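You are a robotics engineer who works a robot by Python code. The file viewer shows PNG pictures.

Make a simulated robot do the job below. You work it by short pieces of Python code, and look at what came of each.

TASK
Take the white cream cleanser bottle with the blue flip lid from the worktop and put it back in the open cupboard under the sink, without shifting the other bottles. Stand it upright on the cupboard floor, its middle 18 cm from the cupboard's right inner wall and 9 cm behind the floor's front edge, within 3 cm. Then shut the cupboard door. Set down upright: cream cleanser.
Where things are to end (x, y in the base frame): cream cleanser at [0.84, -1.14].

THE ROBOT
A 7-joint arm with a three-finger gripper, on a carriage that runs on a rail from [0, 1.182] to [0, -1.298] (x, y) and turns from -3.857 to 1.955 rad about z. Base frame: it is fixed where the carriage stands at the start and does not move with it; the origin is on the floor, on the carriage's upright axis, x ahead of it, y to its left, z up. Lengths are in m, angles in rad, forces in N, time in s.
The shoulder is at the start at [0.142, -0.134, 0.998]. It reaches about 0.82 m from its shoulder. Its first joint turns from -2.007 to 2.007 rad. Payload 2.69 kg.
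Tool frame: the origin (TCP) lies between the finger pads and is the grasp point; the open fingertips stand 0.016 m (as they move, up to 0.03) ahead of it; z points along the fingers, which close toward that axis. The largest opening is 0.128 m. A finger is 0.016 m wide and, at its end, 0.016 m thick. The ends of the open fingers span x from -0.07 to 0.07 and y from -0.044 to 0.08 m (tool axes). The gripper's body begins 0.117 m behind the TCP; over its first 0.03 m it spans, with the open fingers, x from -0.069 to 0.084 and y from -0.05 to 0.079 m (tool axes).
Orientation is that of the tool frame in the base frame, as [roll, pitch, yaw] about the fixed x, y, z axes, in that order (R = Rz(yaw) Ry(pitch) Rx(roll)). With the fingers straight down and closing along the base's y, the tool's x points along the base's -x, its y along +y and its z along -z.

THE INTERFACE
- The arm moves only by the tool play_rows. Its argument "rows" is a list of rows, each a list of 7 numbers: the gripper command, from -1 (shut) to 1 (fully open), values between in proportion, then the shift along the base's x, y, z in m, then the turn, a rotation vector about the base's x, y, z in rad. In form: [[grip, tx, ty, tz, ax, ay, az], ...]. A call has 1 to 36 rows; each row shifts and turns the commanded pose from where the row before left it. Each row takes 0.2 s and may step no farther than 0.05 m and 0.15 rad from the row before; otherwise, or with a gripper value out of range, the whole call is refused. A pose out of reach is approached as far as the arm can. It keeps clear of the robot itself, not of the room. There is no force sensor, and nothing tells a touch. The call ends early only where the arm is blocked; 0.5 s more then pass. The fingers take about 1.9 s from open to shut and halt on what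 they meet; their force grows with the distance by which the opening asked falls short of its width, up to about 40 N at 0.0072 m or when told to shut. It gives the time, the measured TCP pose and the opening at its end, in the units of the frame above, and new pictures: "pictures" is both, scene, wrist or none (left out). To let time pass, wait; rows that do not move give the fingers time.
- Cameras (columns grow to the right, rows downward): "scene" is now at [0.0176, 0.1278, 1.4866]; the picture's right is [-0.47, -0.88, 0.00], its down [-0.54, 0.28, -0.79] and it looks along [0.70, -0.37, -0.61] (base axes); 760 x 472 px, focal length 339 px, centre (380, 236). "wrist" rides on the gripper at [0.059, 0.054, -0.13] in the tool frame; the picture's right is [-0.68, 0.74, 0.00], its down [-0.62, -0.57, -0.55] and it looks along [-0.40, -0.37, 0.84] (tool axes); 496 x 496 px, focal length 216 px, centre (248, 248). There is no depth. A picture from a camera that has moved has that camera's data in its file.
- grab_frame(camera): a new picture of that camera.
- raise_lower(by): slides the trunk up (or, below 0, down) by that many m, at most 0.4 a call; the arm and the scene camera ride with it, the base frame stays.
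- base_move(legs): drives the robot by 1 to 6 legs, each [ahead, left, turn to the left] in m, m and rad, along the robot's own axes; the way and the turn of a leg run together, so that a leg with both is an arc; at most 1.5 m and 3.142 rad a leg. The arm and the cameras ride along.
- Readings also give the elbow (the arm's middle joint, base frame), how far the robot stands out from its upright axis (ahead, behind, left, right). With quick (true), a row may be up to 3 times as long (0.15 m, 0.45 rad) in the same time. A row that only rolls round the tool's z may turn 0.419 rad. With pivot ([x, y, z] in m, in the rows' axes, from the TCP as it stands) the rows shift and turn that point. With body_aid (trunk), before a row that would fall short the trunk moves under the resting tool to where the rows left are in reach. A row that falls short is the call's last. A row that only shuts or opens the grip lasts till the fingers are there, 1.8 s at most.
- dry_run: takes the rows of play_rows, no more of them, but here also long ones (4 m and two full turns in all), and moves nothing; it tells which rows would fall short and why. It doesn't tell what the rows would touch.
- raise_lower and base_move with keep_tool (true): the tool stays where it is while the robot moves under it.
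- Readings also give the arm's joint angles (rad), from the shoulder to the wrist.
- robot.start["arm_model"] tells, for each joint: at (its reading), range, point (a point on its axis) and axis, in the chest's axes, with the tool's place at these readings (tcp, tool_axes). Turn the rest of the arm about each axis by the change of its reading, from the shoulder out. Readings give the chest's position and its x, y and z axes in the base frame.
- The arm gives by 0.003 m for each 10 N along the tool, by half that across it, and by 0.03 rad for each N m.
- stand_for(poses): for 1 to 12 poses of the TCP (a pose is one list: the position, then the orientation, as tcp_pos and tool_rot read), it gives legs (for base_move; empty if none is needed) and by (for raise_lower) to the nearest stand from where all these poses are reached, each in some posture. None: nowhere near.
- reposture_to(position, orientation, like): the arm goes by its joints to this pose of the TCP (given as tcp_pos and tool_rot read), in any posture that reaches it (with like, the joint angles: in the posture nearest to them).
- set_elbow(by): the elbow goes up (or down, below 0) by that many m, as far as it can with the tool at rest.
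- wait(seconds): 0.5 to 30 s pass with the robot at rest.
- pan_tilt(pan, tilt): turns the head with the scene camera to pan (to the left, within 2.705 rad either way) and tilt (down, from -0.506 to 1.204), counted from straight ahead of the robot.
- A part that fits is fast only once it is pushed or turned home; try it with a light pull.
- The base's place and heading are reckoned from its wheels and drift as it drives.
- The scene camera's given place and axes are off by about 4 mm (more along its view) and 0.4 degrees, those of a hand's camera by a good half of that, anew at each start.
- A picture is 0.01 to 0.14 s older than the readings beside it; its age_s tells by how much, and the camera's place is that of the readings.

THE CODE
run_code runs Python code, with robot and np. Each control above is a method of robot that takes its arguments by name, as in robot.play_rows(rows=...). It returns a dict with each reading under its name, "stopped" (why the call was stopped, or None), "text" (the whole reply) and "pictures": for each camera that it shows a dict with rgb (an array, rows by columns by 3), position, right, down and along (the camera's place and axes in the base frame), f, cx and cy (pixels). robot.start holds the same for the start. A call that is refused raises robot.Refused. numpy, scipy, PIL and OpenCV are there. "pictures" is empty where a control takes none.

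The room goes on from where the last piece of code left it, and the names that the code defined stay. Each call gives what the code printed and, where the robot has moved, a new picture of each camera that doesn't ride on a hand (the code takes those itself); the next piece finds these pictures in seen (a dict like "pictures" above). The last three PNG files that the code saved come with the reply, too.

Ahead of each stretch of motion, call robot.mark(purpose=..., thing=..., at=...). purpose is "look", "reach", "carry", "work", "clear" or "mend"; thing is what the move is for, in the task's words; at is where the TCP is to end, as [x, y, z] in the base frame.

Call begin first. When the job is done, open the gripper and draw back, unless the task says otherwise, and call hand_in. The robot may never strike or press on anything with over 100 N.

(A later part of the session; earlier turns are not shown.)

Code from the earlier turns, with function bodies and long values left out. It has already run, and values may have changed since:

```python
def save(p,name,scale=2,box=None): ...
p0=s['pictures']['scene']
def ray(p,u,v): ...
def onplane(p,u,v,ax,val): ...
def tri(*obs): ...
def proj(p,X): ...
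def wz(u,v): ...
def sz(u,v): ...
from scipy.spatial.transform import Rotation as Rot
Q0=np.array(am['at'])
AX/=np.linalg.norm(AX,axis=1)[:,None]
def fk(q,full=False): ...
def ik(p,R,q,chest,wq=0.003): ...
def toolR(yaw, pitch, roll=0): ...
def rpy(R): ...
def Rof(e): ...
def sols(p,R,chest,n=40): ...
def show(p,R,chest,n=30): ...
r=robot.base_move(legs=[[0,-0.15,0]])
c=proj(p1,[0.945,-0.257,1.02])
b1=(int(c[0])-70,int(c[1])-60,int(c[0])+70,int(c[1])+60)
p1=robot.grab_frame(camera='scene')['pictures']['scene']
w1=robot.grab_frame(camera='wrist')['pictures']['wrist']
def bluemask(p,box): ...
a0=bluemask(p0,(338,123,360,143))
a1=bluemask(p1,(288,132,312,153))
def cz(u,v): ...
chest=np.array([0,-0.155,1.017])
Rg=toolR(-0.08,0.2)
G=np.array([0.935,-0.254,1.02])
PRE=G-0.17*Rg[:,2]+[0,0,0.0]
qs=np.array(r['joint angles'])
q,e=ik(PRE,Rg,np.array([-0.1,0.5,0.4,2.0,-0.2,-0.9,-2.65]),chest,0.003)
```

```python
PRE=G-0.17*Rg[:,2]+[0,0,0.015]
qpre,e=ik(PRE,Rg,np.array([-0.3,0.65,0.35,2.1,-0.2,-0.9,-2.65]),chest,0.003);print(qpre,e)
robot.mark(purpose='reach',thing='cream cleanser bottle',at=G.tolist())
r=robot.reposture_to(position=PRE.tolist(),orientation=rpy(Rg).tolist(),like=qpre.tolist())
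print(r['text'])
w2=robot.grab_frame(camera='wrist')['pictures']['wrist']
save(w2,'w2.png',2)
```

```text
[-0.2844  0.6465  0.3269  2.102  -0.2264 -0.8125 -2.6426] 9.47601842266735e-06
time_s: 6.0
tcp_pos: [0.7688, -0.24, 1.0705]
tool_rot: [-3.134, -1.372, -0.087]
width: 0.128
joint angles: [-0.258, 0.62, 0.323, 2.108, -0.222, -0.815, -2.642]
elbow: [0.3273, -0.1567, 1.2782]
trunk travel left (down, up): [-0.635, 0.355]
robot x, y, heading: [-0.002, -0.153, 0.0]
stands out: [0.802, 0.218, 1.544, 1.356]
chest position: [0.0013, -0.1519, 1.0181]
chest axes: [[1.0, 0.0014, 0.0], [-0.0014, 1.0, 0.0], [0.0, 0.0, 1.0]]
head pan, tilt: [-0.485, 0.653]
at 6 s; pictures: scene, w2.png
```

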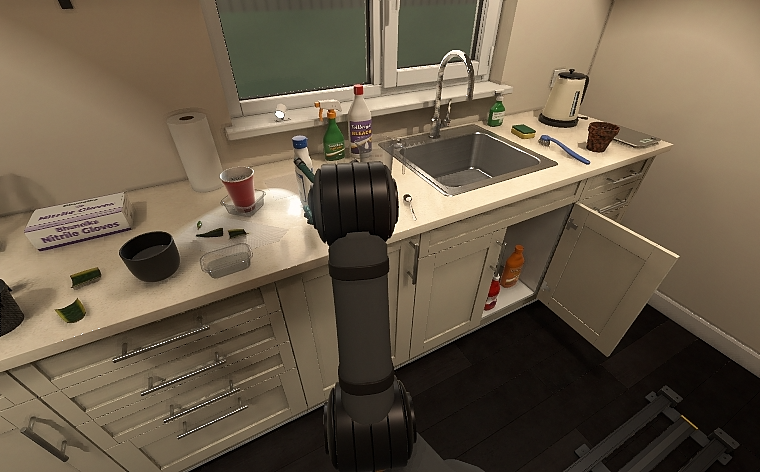

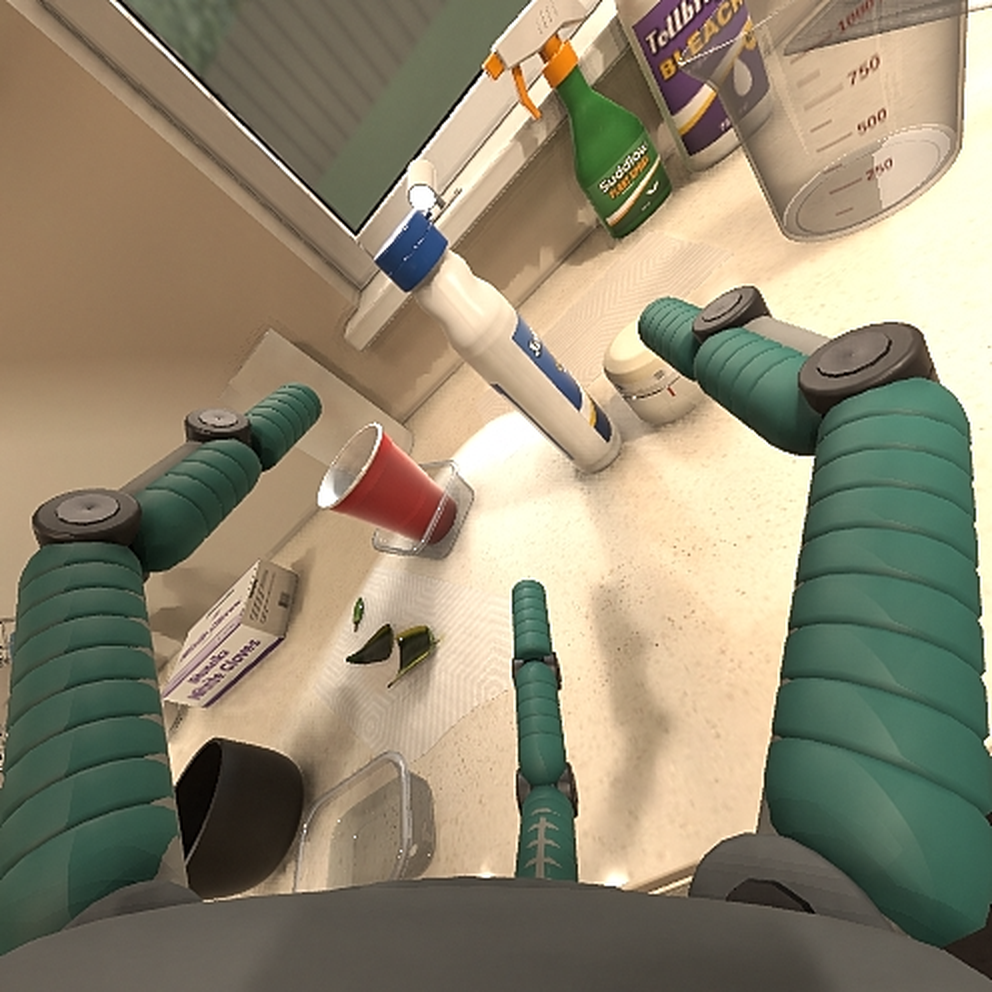

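```python
import cv2
from PIL import ImageDraw
p2=robot.grab_frame(camera='scene')['pictures']['scene']
def virt(p,yaw,pitch,f=700,W=900,H=900):
    al=np.array([np.cos(yaw)*np.cos(pitch),np.sin(yaw)*np.cos(pitch),-np.sin(pitch)]);ri=np.array([np.sin(yaw),-np.cos(yaw),0]);dn=np.cross(al,ri)
    u,v=np.meshgrid(np.arange(W)+.5,np.arange(H)+.5)
    D=al+((u-W/2)/f)[...,None]*ri+((v-H/2)/f)[...,None]*dn
    z=D@p['along'];z=np.where(z>1e-3,z,1e-3)
    mu=p['cx']+p['f']*(D@p['right'])/z-.5;mv=p['cy']+p['f']*(D@p['down'])/z-.5
    im=cv2.remap(p['rgb'].astype(np.uint8),mu.astype(np.float32),mv.astype(np.float32),cv2.INTER_CUBIC)
    return dict(rgb=im,position=np.array(p['position']),along=al,right=ri,down=dn,f=f,cx=W/2,cy=H/2)
v2=virt(w2,0.1,0.35,1100)
save(v2,'v2.png',1)
print(w2['position'])
a2=bluemask(w2,(180,100,230,150));print(a2)
print(tri((p0,*a0[:2]),(p1,*a1[:2]),(w2,*a2[:2])))
save(p2,'s2c.png',5,(470,180,700,370))
```

```text
[ 0.6483 -0.2847  1.1535]
(np.float64(206.73940149625935), np.float64(125.91022443890274), np.int64(188), np.int64(224), np.int64(105), np.int64(145))
(array([ 0.9428, -0.2565,  1.1115]), [0.0012, 0.0022, 0.0029])
at 6 s; pictures: v2.png, s2c.png
```

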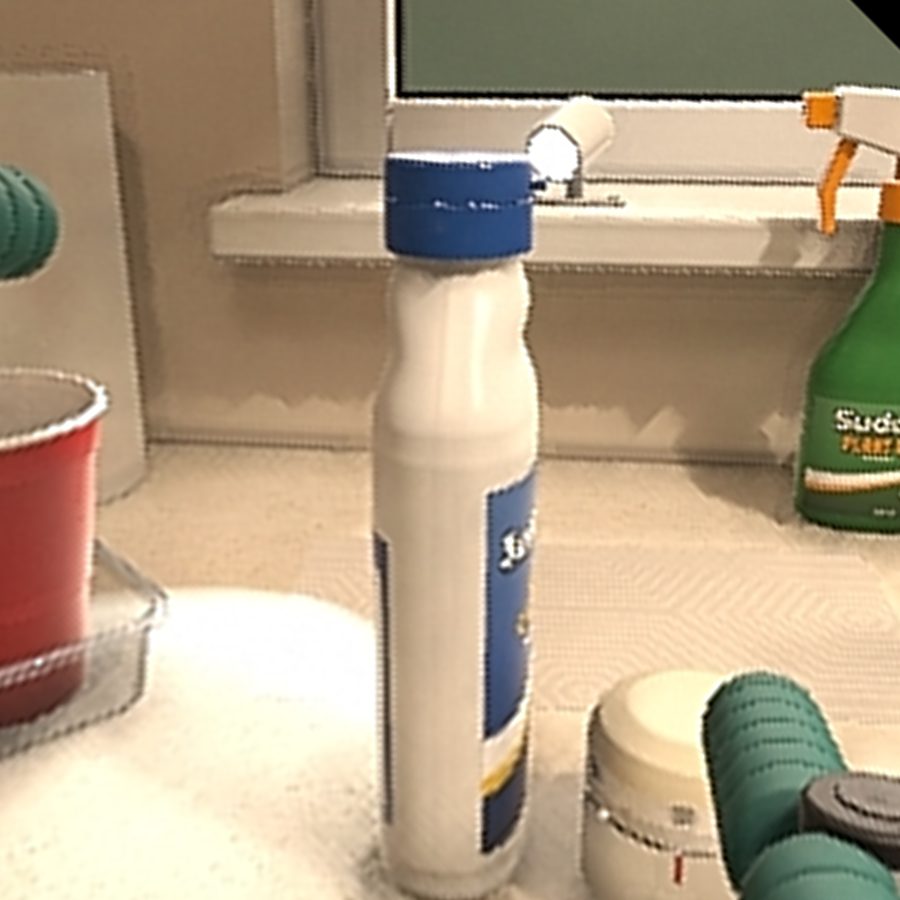

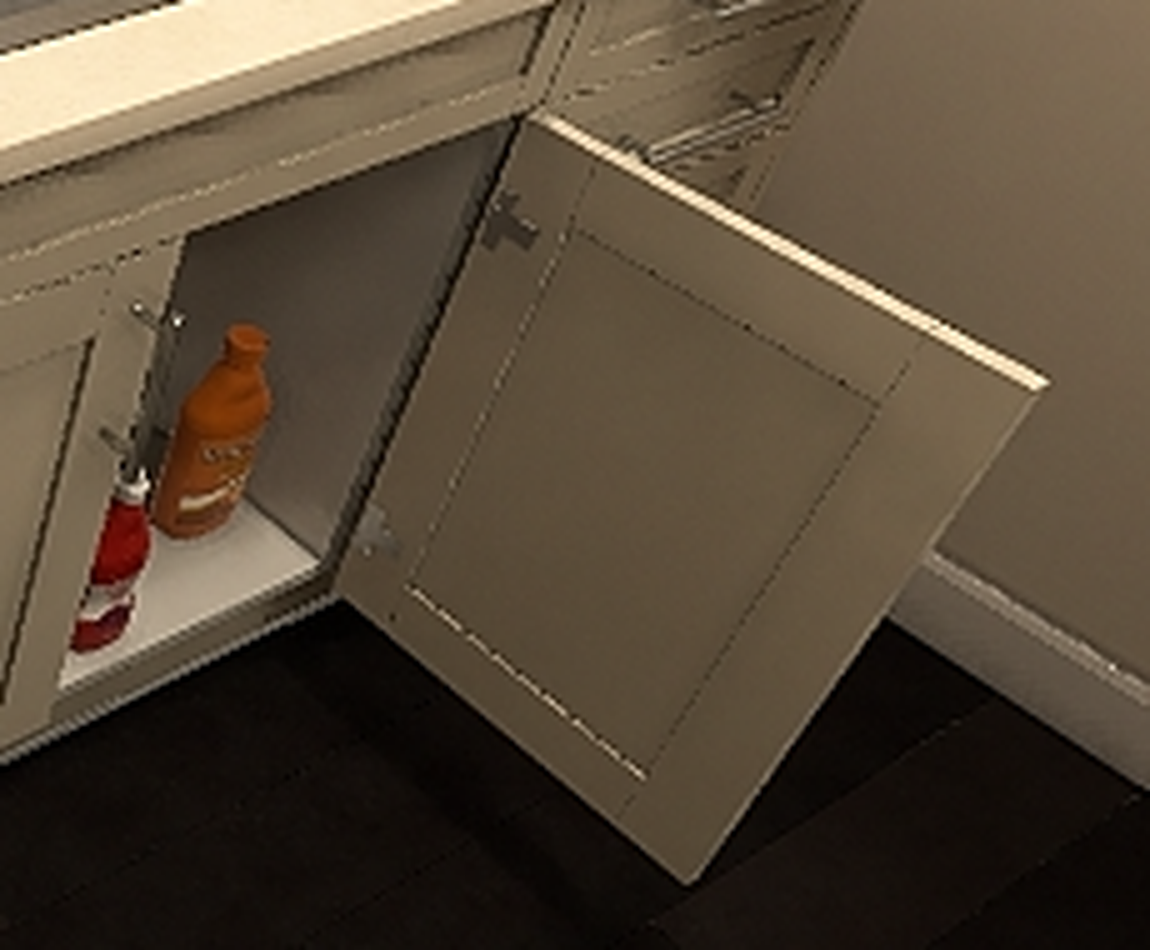

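```python
def z1(u,v): return (234+u/8,111+v/8)
v2b=virt(w2,0.1,0.6,1100);save(v2b,'v2b.png',1)
print('R label',tri((v2,487,492),(p1,*z1(613,465))))
print('L label',tri((v2,390,543),(p1,*z1(545,520))))
print('L label bot',tri((v2,393,822),(p1,*z1(575,732))))
print('R label bot',tri((v2,484,852),(p1,*z1(645,725))))
print('red mark',tri((v2,679,868),(p1,*z1(788,690))))
print('foot',tri((v2,445,897),(p1,*z1(605,780))))
for z in (0.9,0.905,0.91,0.915): print(z,onplane(v2,445,897,2,z),onplane(p1,*z1(605,780),2,z))
# worktop front edge in both
for z in (0.9,0.905,0.91,0.915): print(z,onplane(w2,325,440,2,z),onplane(p2,300,257,2,z))
for (u,v) in ((386,205),(533,205),(374,470),(538,470),(383,850),(527,850)):
    print(u,v,onplane(v2,u,v,0,0.943))
save(p2,'s2e.png',8,(240,230,340,300))
```

```text
R label (array([ 0.9086, -0.2676,  1.045 ]), [0.0019, 0.0019])
L label (array([ 0.9156, -0.2413,  1.026 ]), [0.0019, 0.0019])
L label bot (array([ 0.9197, -0.2404,  0.932 ]), [0.001, 0.001])
R label bot (array([ 0.916 , -0.2679,  0.928 ]), [0.0003, 0.0003])
red mark (array([ 0.9095, -0.3249,  0.9318]), [0.0003, 0.0003])
foot (array([ 0.9327, -0.2539,  0.8963]), [0.0015, 0.0015])
0.9 [ 0.9266 -0.2552  0.9   ] [ 0.9292 -0.2521  0.9   ]
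0.905 [ 0.9211 -0.2558  0.905 ] [ 0.9215 -0.2501  0.905 ]
0.91 [ 0.9156 -0.2563  0.91  ] [ 0.9137 -0.2482  0.91  ]
0.915 [ 0.9102 -0.2569  0.915 ] [ 0.9059 -0.2463  0.915 ]
0.9 [ 0.6799 -0.1605  0.9   ] [ 0.714  -0.1521  0.9   ]
0.905 [ 0.6793 -0.163   0.905 ] [ 0.7081 -0.151   0.905 ]
0.91 [ 0.6787 -0.1654  0.91  ] [ 0.7021 -0.15    0.91  ]
0.915 [ 0.6781 -0.1679  0.915 ] [ 0.6962 -0.1489  0.915 ]
386 205 [ 0.943  -0.238   1.1143]
533 205 [ 0.943  -0.2771  1.1148]
374 470 [ 0.943  -0.2329  1.0384]
538 470 [ 0.943  -0.2804  1.0402]
383 850 [ 0.943  -0.2327  0.9028]
527 850 [ 0.943  -0.2805  0.9068]
at 6 s; pictures: v2b.png, s2e.png
```

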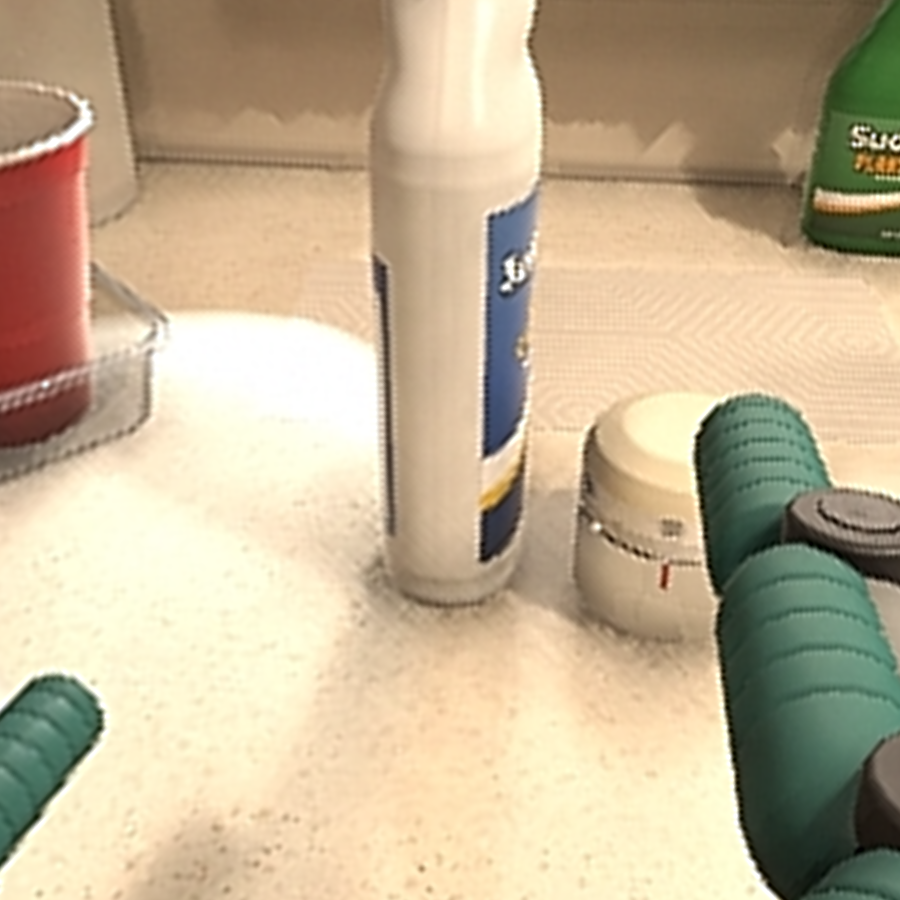

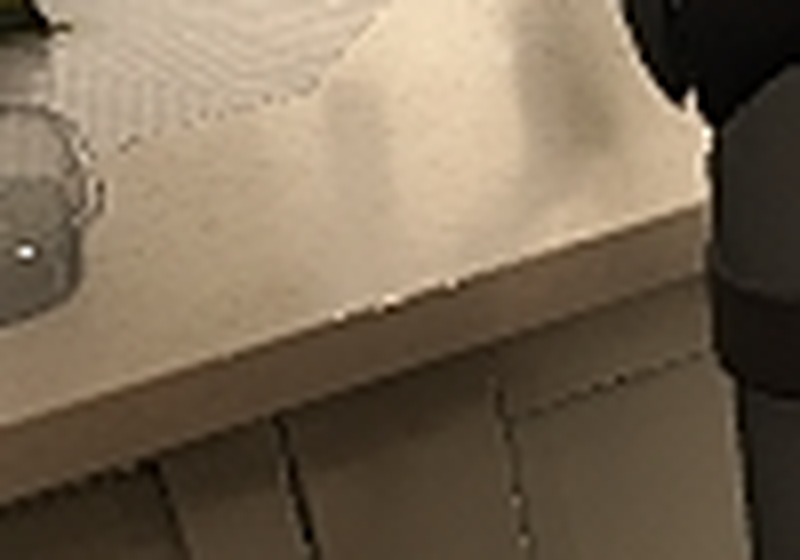

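```python
from scipy.interpolate import CubicSpline,PchipInterpolator
def mkrows(P,Rs,grips):
    rows=[]
    for i in range(1,len(P)):
        g=grips if np.isscalar(grips) else grips[i]
        rows.append([float(g),*map(float,P[i]-P[i-1]),*map(float,Rot.from_matrix(Rs[i]@Rs[i-1].T).as_rotvec())])
    return rows
def path(pts,Rl,n,ease=0.6):
    pts=np.array(pts,float)
    rv=np.array([Rot.from_matrix(R@Rl[0].T).as_rotvec() for R in Rl])
    d=np.r_[0,np.cumsum(np.linalg.norm(np.diff(pts,axis=0),axis=1)+0.1*np.linalg.norm(np.diff(rv,axis=0),axis=1))]
    t=np.linspace(0,1,n+1);t=(1-ease)*t+ease*(1-np.cos(np.pi*t))/2
    P=PchipInterpolator(d,pts)(t*d[-1]);V=PchipInterpolator(d,rv)(t*d[-1])
    return P,[Rot.from_rotvec(v).as_matrix()@Rl[0] for v in V]
def cur(r): return np.array(r['tcp_pos']),Rof(r['tool_rot'])
B0=np.array([0.947,-0.2567])
G=np.r_[B0,1.005]-0.0105*Rg[:,1]-0.007*np.array([np.cos(-0.08),np.sin(-0.08),0])
print(G)
pc,Rc=cur(r)
P,Rs=path([pc,G-0.075*Rg[:,2]+[0,0,0.003],G],[Rc,Rg,Rg],9)
rows=mkrows(P,Rs,1)
d=robot.dry_run(rows=rows);print(d['text'])
```

```text
[ 0.9409 -0.2457  1.005 ]
every row is in reach
at 6 s; pictures: scene
```

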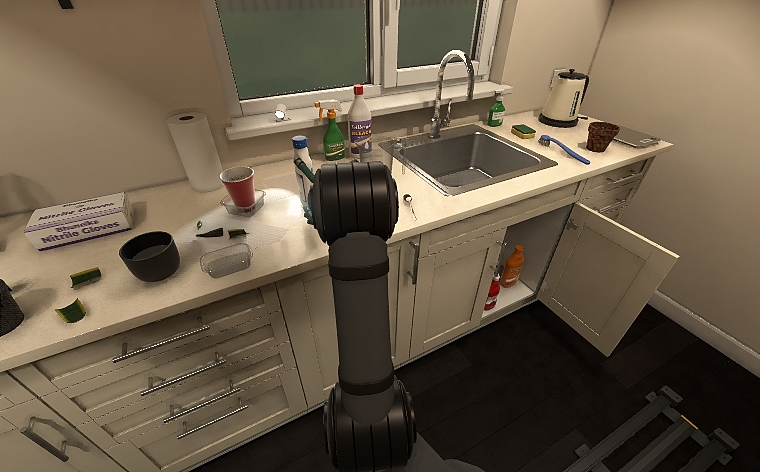

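```python
robot.mark(purpose='reach',thing='cream cleanser bottle',at=G.tolist())
r=robot.play_rows(rows=rows,pictures='wrist')
print(r['text'])
w3=r['pictures']['wrist']
save(w3,'w3.png',2)
v3=virt(w3,0.25,0.45,450);save(v3,'v3.png',1)
```

```text
time_s: 8.3
tcp_pos: [0.9396, -0.2446, 1.0038]
tool_rot: [-3.128, -1.369, -0.092]
width: 0.128
joint angles: [-0.152, 0.361, 0.918, 1.262, -0.185, -0.492, -2.754]
elbow: [0.4586, -0.1813, 1.1648]
joints allow a turn about the tool's z of: [6.283, -2.269]
trunk travel left (down, up): [-0.635, 0.355]
robot x, y, heading: [-0.002, -0.1529, 0.0]
stands out: [0.972, 0.219, 1.544, 1.356]
chest position: [0.0012, -0.1518, 1.0181]
chest axes: [[1.0, 0.0014, 0.0001], [-0.0014, 1.0, -0.0001], [-0.0001, 0.0001, 1.0]]
head pan, tilt: [-0.485, 0.653]
at 8 s; pictures: scene, w3.png, v3.png
```

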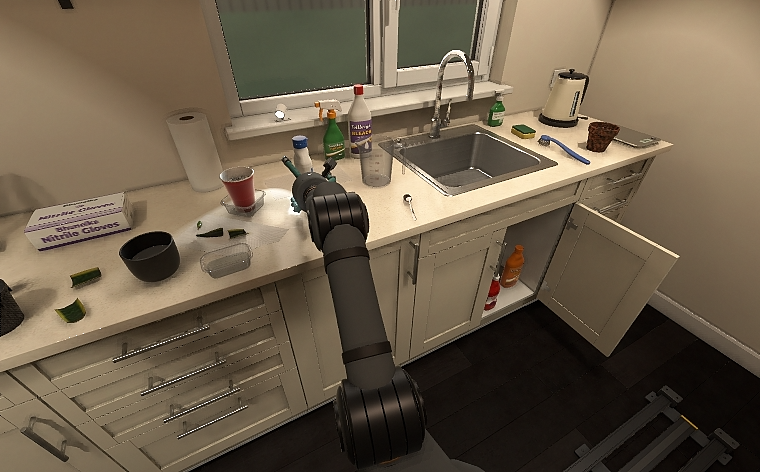

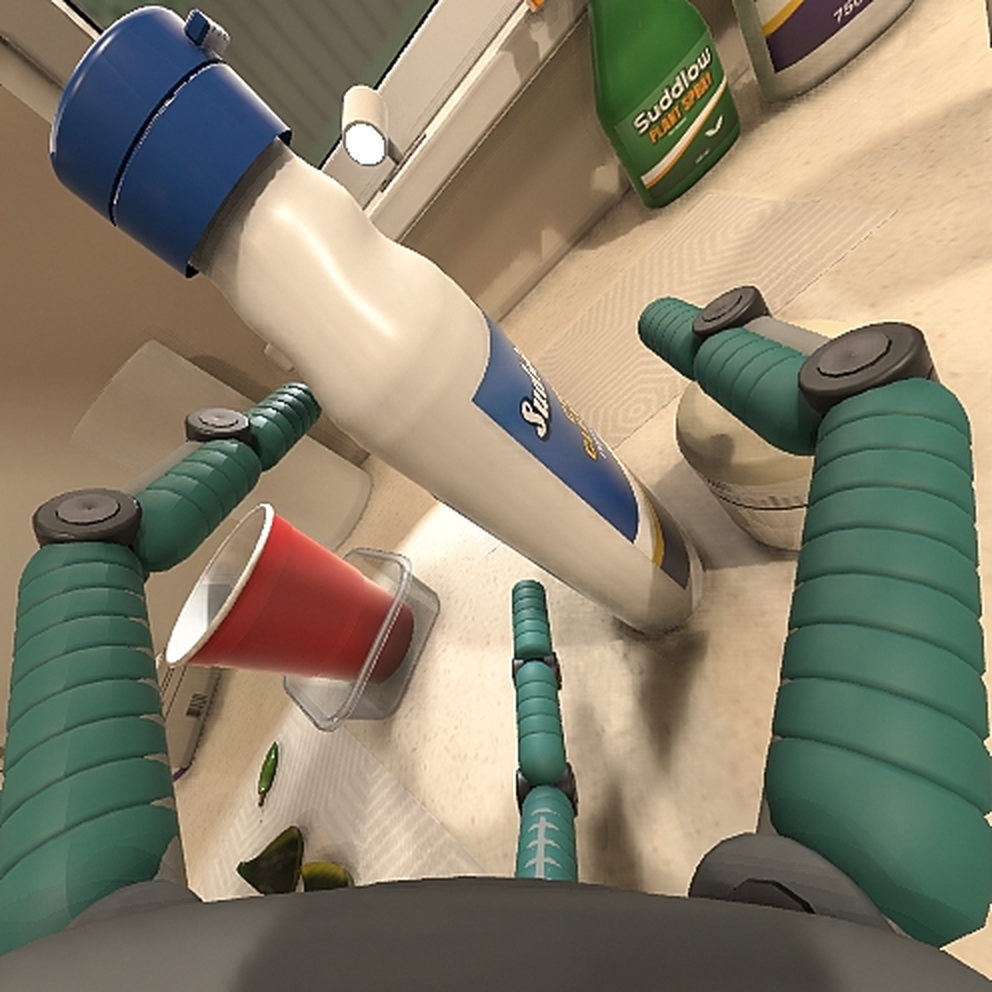

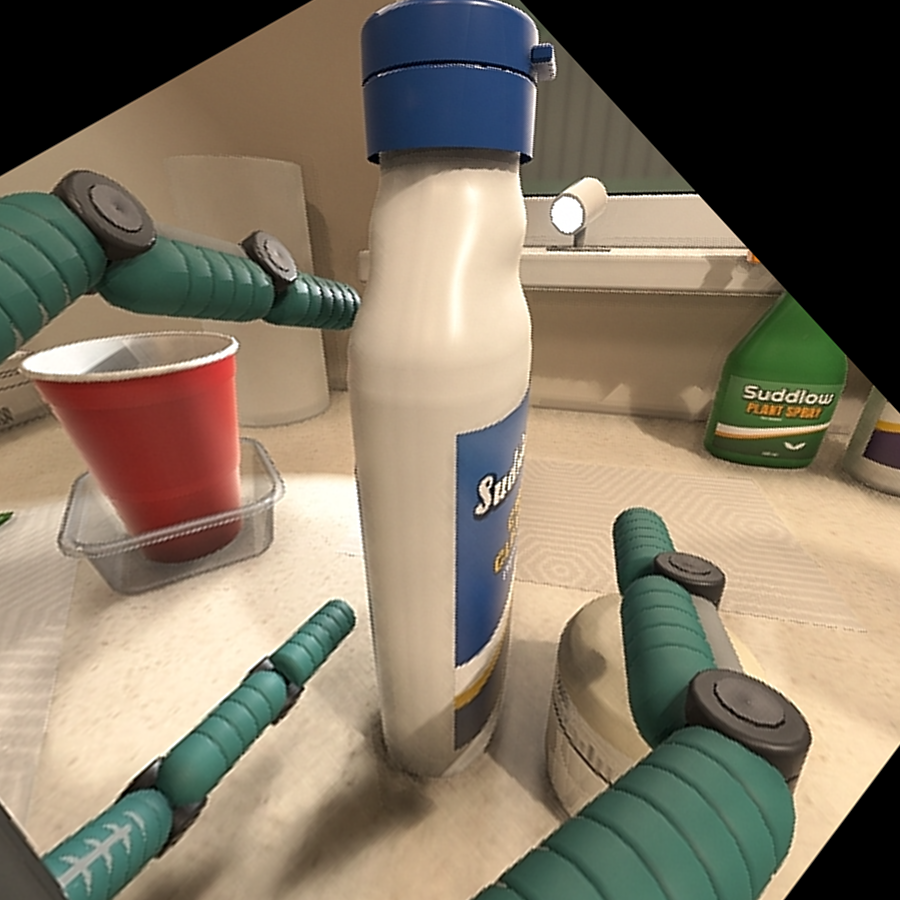

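```python
print('R label top',tri((v2,487,492),(v3,456,434)))
print('R label bot',tri((v2,484,852),(v3,455,750)))
print('tab',tri((v2,541,185),(v3,545,53)))
print('foot',tri((v2b,440,603),(v3,425,776)))
# cap centre from silhouette bisectors
def bis(p,a,b):
    o,d1=ray(p,*a);_,d2=ray(p,*b);a1=np.arctan2(d1[1],d1[0]);a2=np.arctan2(d2[1],d2[0]);return o,(a1+a2)/2,abs(a1-a2)/2
oa,ba,ha=bis(v2,(386,205),(533,205));ob,bb,hb=bis(v3,(363,110),(536,110))
A=np.array([[np.cos(ba),-np.cos(bb)],[np.sin(ba),-np.sin(bb)]]);t=np.linalg.solve(A,(ob-oa)[:2])
C=oa[:2]+t[0]*np.array([np.cos(ba),np.sin(ba)]);print('cap',C,'radius',t[0]*np.sin(ha),t[1]*np.sin(hb))
pc,Rc=cur(r)
print('bottle in tool',Rc.T@(np.r_[C,1.004]-pc))
for z in (0.9,0.905,0.91):print(z,onplane(v3,425,776,2,z),onplane(v2b,440,603,2,z))
```

```text
R label top (array([ 0.9147, -0.2678,  1.0441]), [0.0003, 0.0003])
R label bot (array([ 0.9064, -0.2694,  0.9355]), [0.0008, 0.0008])
tab (array([ 0.9404, -0.2796,  1.1204]), [0.0005, 0.0005])
foot (array([ 0.9064, -0.2575,  0.9165]), [0.002, 0.002])
cap [ 0.9512 -0.2569] radius 0.01996460922379571 0.02103914722497885
bottle in tool [0.0027 0.0113 0.0122]
0.9 [ 0.9144 -0.2566  0.9   ] [ 0.9252 -0.2535  0.9   ]
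0.905 [ 0.9119 -0.2575  0.905 ] [ 0.9197 -0.2541  0.905 ]
0.91 [ 0.9093 -0.2584  0.91  ] [ 0.9143 -0.2547  0.91  ]
at 8 s; pictures: none, as the robot has not moved
```

```python
robot.mark(purpose='reach',thing='cream cleanser bottle',at=G.tolist())
r=robot.play_rows(rows=[[-1,0,0,0,0,0,0]],pictures='wrist')
print(r['text'])
w4=r['pictures']['wrist']
v4=virt(w4,0.25,0.45,450);save(v4,'v4.png',1)
rg=r
```

```text
time_s: 9.8
tcp_pos: [0.9415, -0.2443, 1.0033]
tool_rot: [-3.121, -1.368, -0.097]
width: 0.0654
joint angles: [-0.147, 0.354, 0.92, 1.257, -0.194, -0.487, -2.749]
elbow: [0.4578, -0.1798, 1.1637]
joints allow a turn about the tool's z of: [6.283, -2.269]
trunk travel left (down, up): [-0.635, 0.355]
robot x, y, heading: [-0.002, -0.1529, 0.0]
stands out: [0.979, 0.218, 1.544, 1.356]
chest position: [0.0013, -0.152, 1.0181]
chest axes: [[1.0, 0.0013, 0.0001], [-0.0013, 1.0, 0.0001], [-0.0001, -0.0001, 1.0]]
head pan, tilt: [-0.485, 0.653]
at 10 s; pictures: scene, v4.png
```

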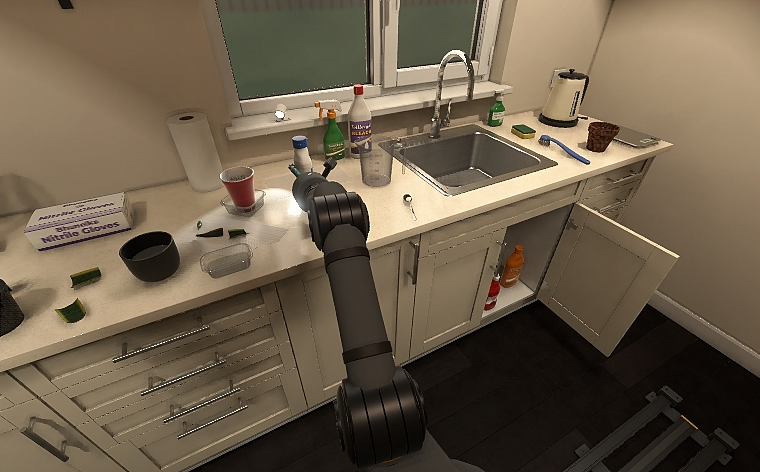

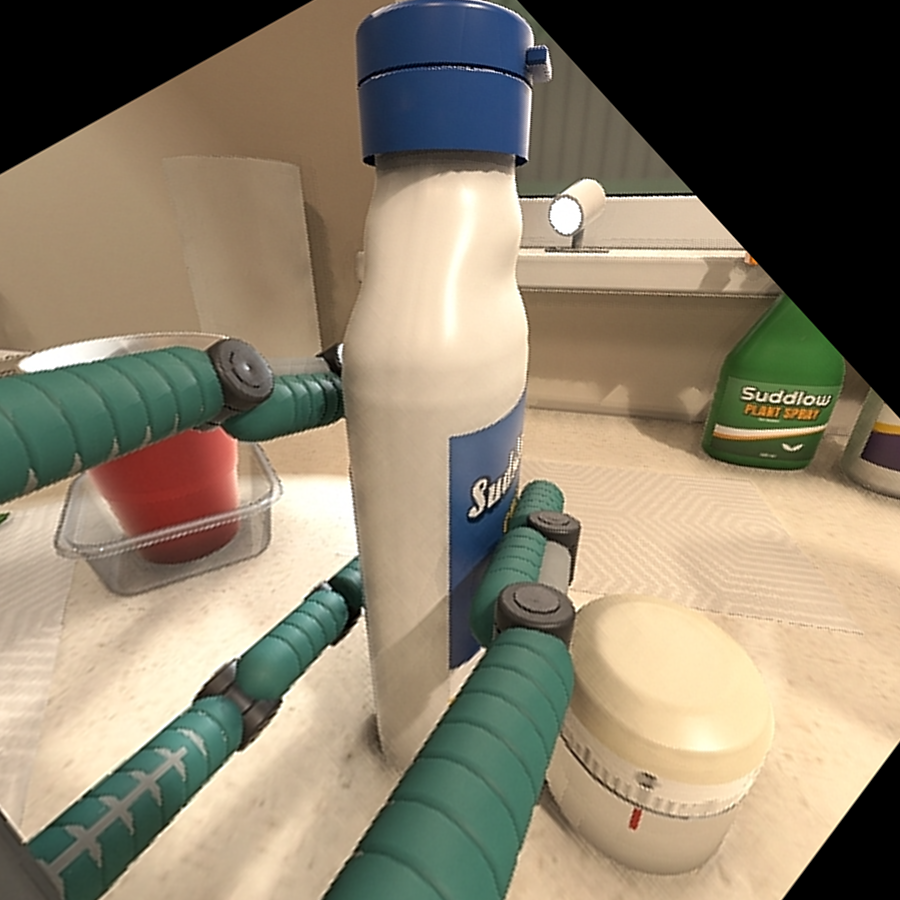

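```python
pc,Rc=cur(r)
Rcar=toolR(0.08,0.2)
CAR=np.array([0.585,-0.40,1.06])
pts=[pc,pc+[-0.004,0,0.03],pc+[-0.05,0.003,0.055],pc+[-0.17,-0.02,0.06],CAR]
P,Rs=path(pts,[Rc,Rc,Rc,toolR(-0.03,0.2),Rcar],16,0.8)
rows=mkrows(P,Rs,-1)
print(np.array(P).round(3))
d=robot.dry_run(rows=rows);print(d['text'])
if 'every row' in d['text']:
    robot.mark(purpose='carry',thing='cream cleanser bottle',at=CAR.tolist())
    r=robot.play_rows(rows=rows,pictures='wrist')
    print(r['text'])
    w5=r['pictures']['wrist']
    save(w4,'w4.png',1.5);save(w5,'w5.png',1.5)
```

```text
[[ 0.942 -0.244  1.003]
 [ 0.941 -0.244  1.014]
 [ 0.939 -0.244  1.029]
 [ 0.928 -0.244  1.044]
 [ 0.899 -0.241  1.057]
 [ 0.867 -0.243  1.06 ]
 [ 0.832 -0.248  1.062]
 [ 0.794 -0.258  1.063]
 [ 0.758 -0.269  1.063]
 [ 0.724 -0.284  1.063]
 [ 0.691 -0.302  1.063]
 [ 0.663 -0.323  1.063]
 [ 0.638 -0.344  1.062]
 [ 0.617 -0.364  1.062]
 [ 0.602 -0.38   1.061]
 [ 0.591 -0.393  1.06 ]
 [ 0.585 -0.4    1.06 ]]
every row is in reach
time_s: 13.6
tcp_pos: [0.5828, -0.4028, 1.0592]
tool_rot: [3.12, -1.374, 0.099]
width: 0.0653
joint angles: [0.41, 0.698, 0.168, 2.424, -0.932, -1.428, -2.192]
elbow: [0.2421, -0.2882, 1.2948]
joints allow a turn about the tool's z of: [5.411, -0.873]
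trunk travel left (down, up): [-0.635, 0.355]
robot x, y, heading: [-0.002, -0.1529, 0.0]
stands out: [0.619, 0.219, 1.544, 1.356]
chest position: [0.0007, -0.1526, 1.0176]
chest axes: [[1.0, 0.0014, -0.0006], [-0.0014, 1.0, 0.0001], [0.0006, -0.0001, 1.0]]
head pan, tilt: [-0.485, 0.653]
at 14 s; pictures: scene, w4.png, w5.png
```

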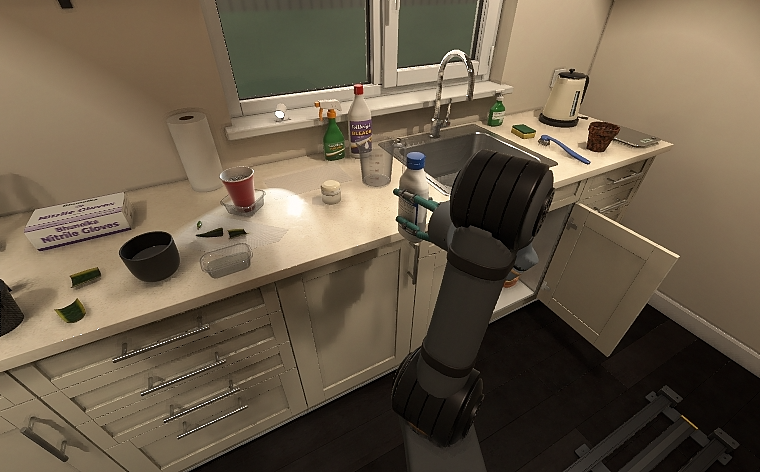

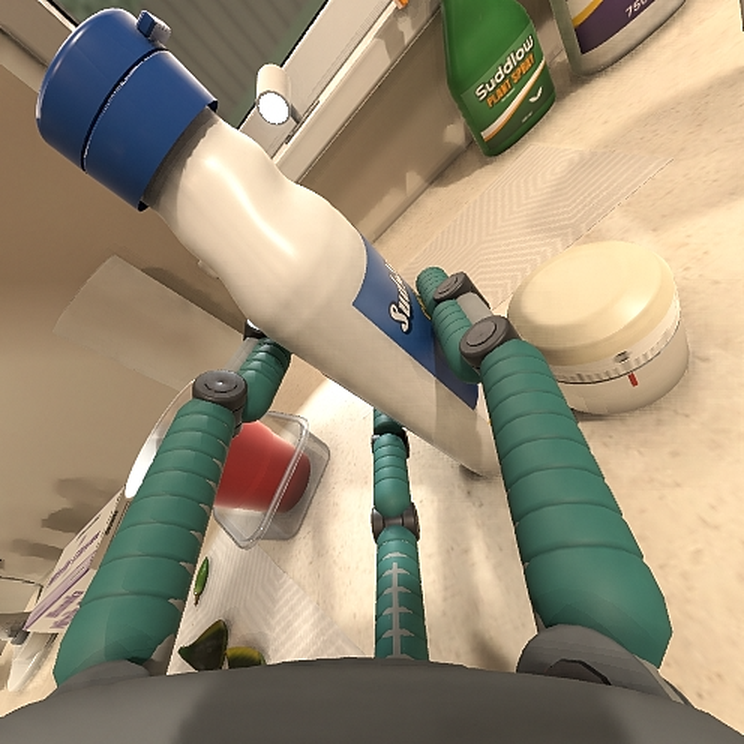

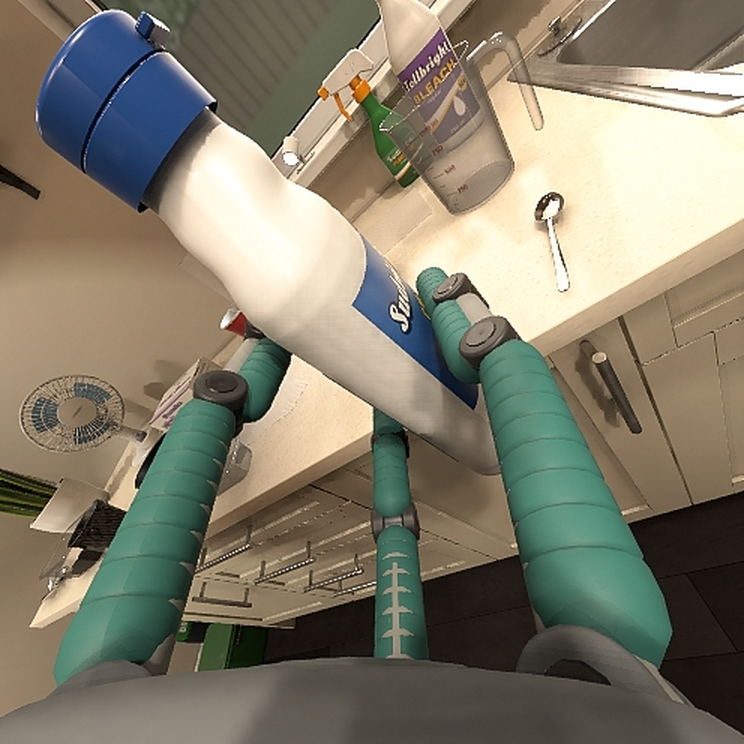

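```python
p5=seen['scene']
robot.mark(purpose='carry',thing='cream cleanser bottle',at=[0.585,-1.15,1.06])
r=robot.base_move(legs=[[0,-0.745,0]])
print(r['text'])
p6=robot.grab_frame(camera='scene')['pictures']['scene']
w6=robot.grab_frame(camera='wrist')['pictures']['wrist']
c=proj(p6,[0.84,-1.14,0.3]);print(c)
save(p6,'s6z.png',5,(int(c[0])-100,int(c[1])-90,int(c[0])+100,int(c[1])+90))
save(w6,'w6.png',2)
```

```text
time_s: 18.0
tcp_pos: [0.5825, -1.1525, 1.0605]
tool_rot: [3.125, -1.376, 0.094]
width: 0.0653
joint angles: [0.41, 0.698, 0.166, 2.424, -0.932, -1.426, -2.19]
elbow: [0.2422, -1.0367, 1.295]
trunk travel left (down, up): [-0.634, 0.356]
robot x, y, heading: [0.0006, -0.9013, 0.001]
stands out: [0.619, 0.219, 2.292, 0.608]
chest position: [0.0002, -0.9, 1.0181]
chest axes: [[1.0, -0.0002, -0.0006], [0.0002, 1.0, 0.0005], [0.0006, -0.0005, 1.0]]
head pan, tilt: [-0.485, 0.653]
[366.1504 329.5741]
at 18 s; pictures: scene, s6z.png, w6.png
```

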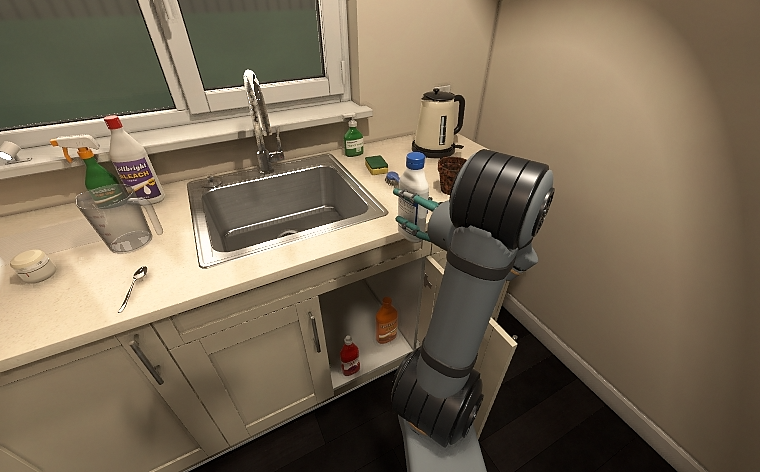

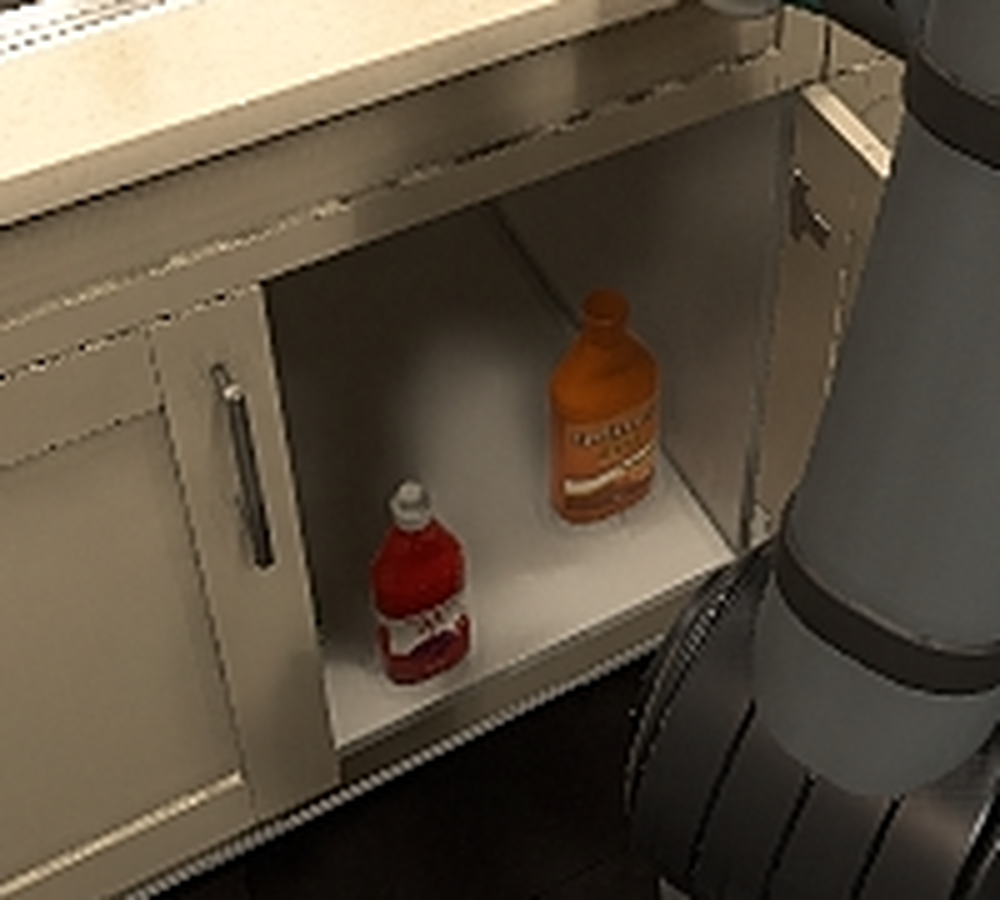

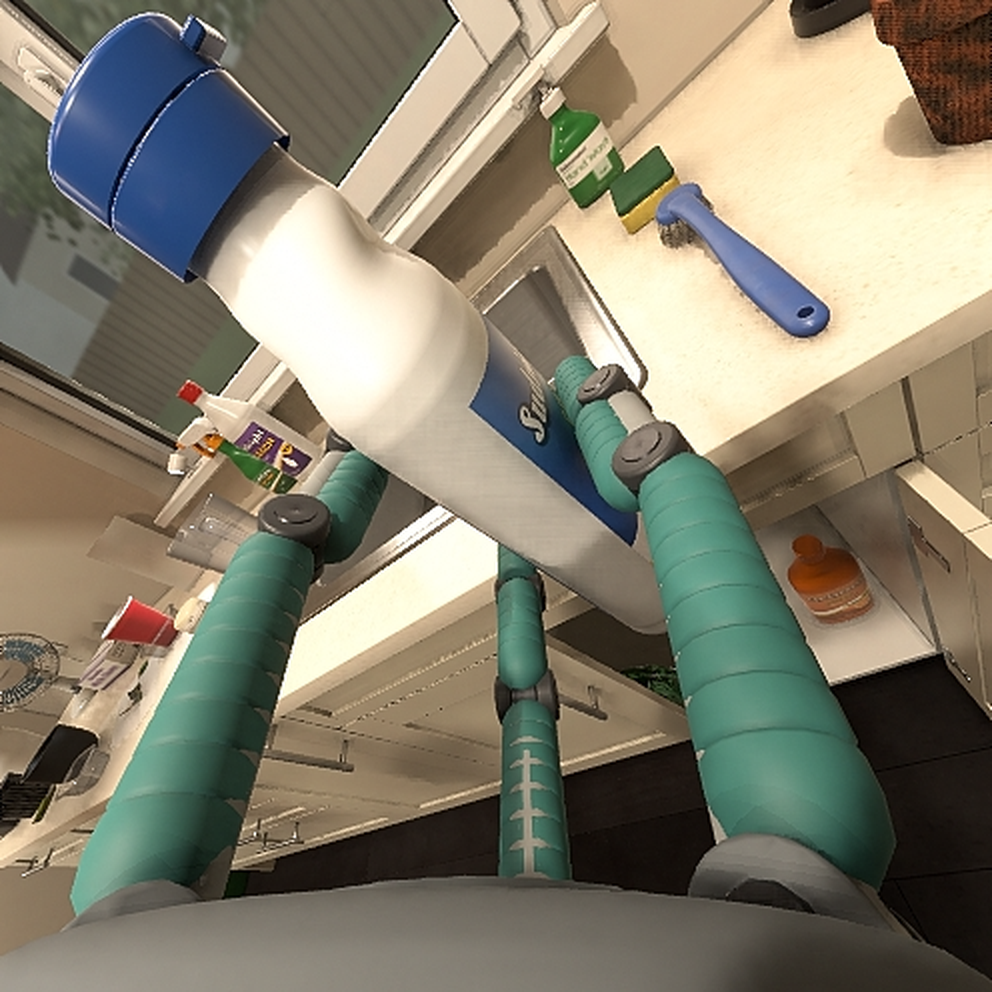

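```python
def z6(u,v): return (266+u/5,239+v/5)
def z2(u,v): return (470+u/5,180+v/5)
print('floor corner',tri((p6,*z6(738,553)),(p2,*z2(322,563)),(w6,470,326)))
print('floor corner s-s',tri((p6,*z6(738,553)),(p2,*z2(322,563))))
print('orange cap',tri((p6,*z6(605,302)),(p2,*z2(247,336)),(w6,403.5,273)))
print('red cap',tri((p6,*z6(411,515)),(p2,*z2(132,490))))
print('hinge top inner',tri((p6,*z6(803,92)),(p2,*z2(527,118)),(w6,447.5,234.5)))
print('door free top',tri((p6,516,345),(p2,*z2(1043,385)),(p0,702,243)))
print('door free bottom',tri((p6,479,437),(p2,*z2(690,883))))
print('left door top corner',tri((p6,*z6(262,285)),(p2,*z2(185,238))))
print('left handle top',tri((p6,*z6(233,390)),(p2,*z2(178,321))))
for z in (0.13,0.14,0.15):
    print(z,'edge',onplane(p6,*z6(338,748),2,z),onplane(p6,*z6(738,553),2,z),onplane(w6,470,326,2,z),onplane(w6,417,342,2,z))
    print('  red',onplane(p6,*z6(385,672),2,z),onplane(p6,*z6(405,685),2,z),onplane(p6,*z6(468,655),2,z),'orange',onplane(p6,*z6(555,508),2,z),onplane(p6,*z6(580,524),2,z),onplane(p6,*z6(650,493),2,z))
v6=virt(w6,-0.2,1.15,900);save(v6,'v6.png',1)
save(p6,'s6d.png',6,(440,290,560,460))
```

```text
floor corner (array([ 0.7351, -1.3225,  0.1642]), [0.0027, 0.0007, 0.0028])
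floor corner s-s (array([ 0.736 , -1.3215,  0.1649]), [0.0014, 0.0014])
orange cap (array([ 0.8537, -1.2491,  0.4158]), [0.0026, 0.001, 0.0017])
red cap (array([ 0.7687, -1.0308,  0.3745]), [0.0, 0.0])
hinge top inner (array([ 0.7166, -1.3222,  0.7269]), [0.0015, 0.0031, 0.0033])
door free top (array([ 0.3167, -1.3262,  0.7333]), [0.0001, 0.0014, 0.0013])
door free bottom (array([ 0.328, -1.358,  0.115]), [0.0041, 0.0041])
left door top corner (array([ 0.7135, -0.9332,  0.7334]), [0.0007, 0.0007])
left handle top (array([ 0.6745, -0.898 ,  0.6965]), [0.0031, 0.0031])
0.13 edge [ 0.7545 -0.9435  0.13  ] [ 0.7566 -1.3363  0.13  ] [ 0.7416 -1.3276  0.13  ] [ 0.7416 -1.1656  0.13  ]
  red [ 0.7991 -1.0044  0.13  ] [ 0.78   -1.0149  0.13  ] [ 0.7801 -1.0744  0.13  ] orange [ 0.8778 -1.2102  0.13  ] [ 0.8514 -1.2227  0.13  ] [ 0.8506 -1.2974  0.13  ]
0.14 edge [ 0.7491 -0.9423  0.14  ] [ 0.7512 -1.3321  0.14  ] [ 0.7389 -1.3264  0.14  ] [ 0.7389 -1.1661  0.14  ]
  red [ 0.7933 -1.0027  0.14  ] [ 0.7744 -1.0131  0.14  ] [ 0.7745 -1.0722  0.14  ] orange [ 0.8714 -1.207   0.14  ] [ 0.8453 -1.2194  0.14  ] [ 0.8445 -1.2936  0.14  ]
0.15 edge [ 0.7437 -0.941   0.15  ] [ 0.7457 -1.328   0.15  ] [ 0.7363 -1.3253  0.15  ] [ 0.7363 -1.1666  0.15  ]
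  red [ 0.7875 -1.001   0.15  ] [ 0.7688 -1.0114  0.15  ] [ 0.7689 -1.07    0.15  ] orange [ 0.8651 -1.2037  0.15  ] [ 0.8391 -1.2161  0.15  ] [ 0.8383 -1.2897  0.15  ]
at 18 s; pictures: v6.png, s6d.png
```

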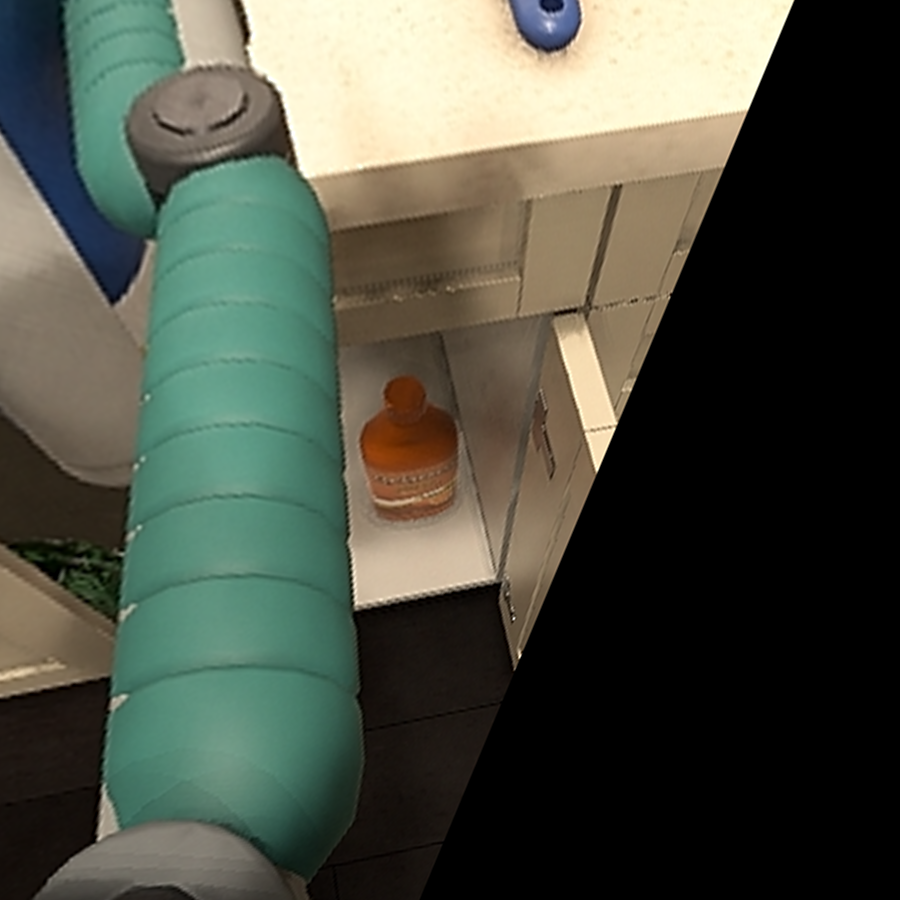

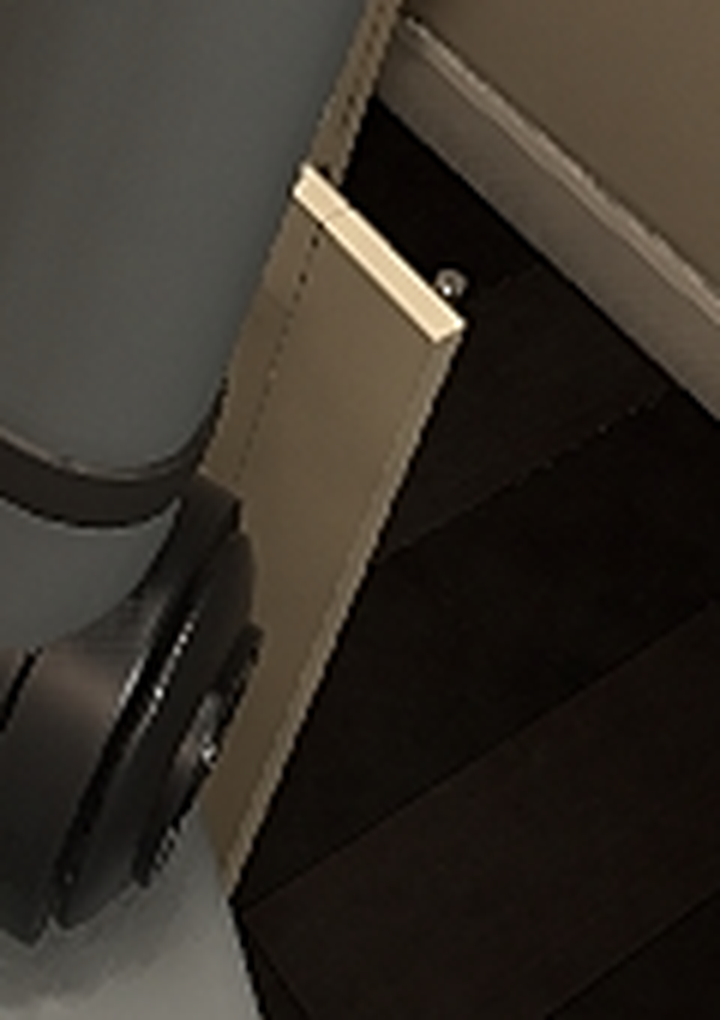

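```python
q=np.array(r['joint angles']);ch=np.array(r['chest position'])
a,B,pts=fk(q,True);print(a+ch);print(pts+ch)
for k in pts+ch: print(proj(p6,k).round(0))
Wc=pts[5]+ch
o,d=ray(p6,538,259);t=(Wc-o)@d;print(o+t*d,np.linalg.norm(o+t*d-Wc))
def axes(q):
    R=np.eye(3);out=[]
    for i in range(7):
        out.append(R@AX[i]);R=R@Rot.from_rotvec(AX[i]*(q[i]-Q0[i])).as_matrix()
    return np.array(out)
print(axes(q))
for x in (0.2,0.25,0.3,0.35): print(onplane(p6,538,259,0,x))
save(p6,'s6w.png',5,(380,130,580,330))
```

```text
[ 0.5826 -1.151   1.0613]
[[ 0.0602 -0.9     0.9181]
 [ 0.2042 -0.9626  0.9981]
 [ 0.2042 -0.9626  1.0181]
 [ 0.2408 -1.036   1.2955]
 [ 0.2716 -1.0977  1.2504]
 [ 0.3087 -1.172   1.1154]
 [ 0.3772 -1.1667  1.1019]]
[454. 551.]
[435. 395.]
[436. 388.]
[498. 197.]
[510. 205.]
[508. 251.]
[477. 236.]
[ 0.2678 -1.1983  1.118 ] 0.04865277221579087
[[ 0.      0.     -1.    ]
 [ 0.      0.     -1.    ]
 [ 0.8948  0.4464  0.    ]
 [ 0.8948  0.4464  0.    ]
 [ 0.2339 -0.4689 -0.8517]
 [ 0.3148  0.5257 -0.7903]
 [ 0.9783  0.075  -0.1934]]
[ 0.2    -1.0827  1.218 ]
[ 0.25   -1.1679  1.1443]
[ 0.3    -1.2531  1.0705]
[ 0.35   -1.3383  0.9967]
at 18 s; pictures: s6w.png
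```

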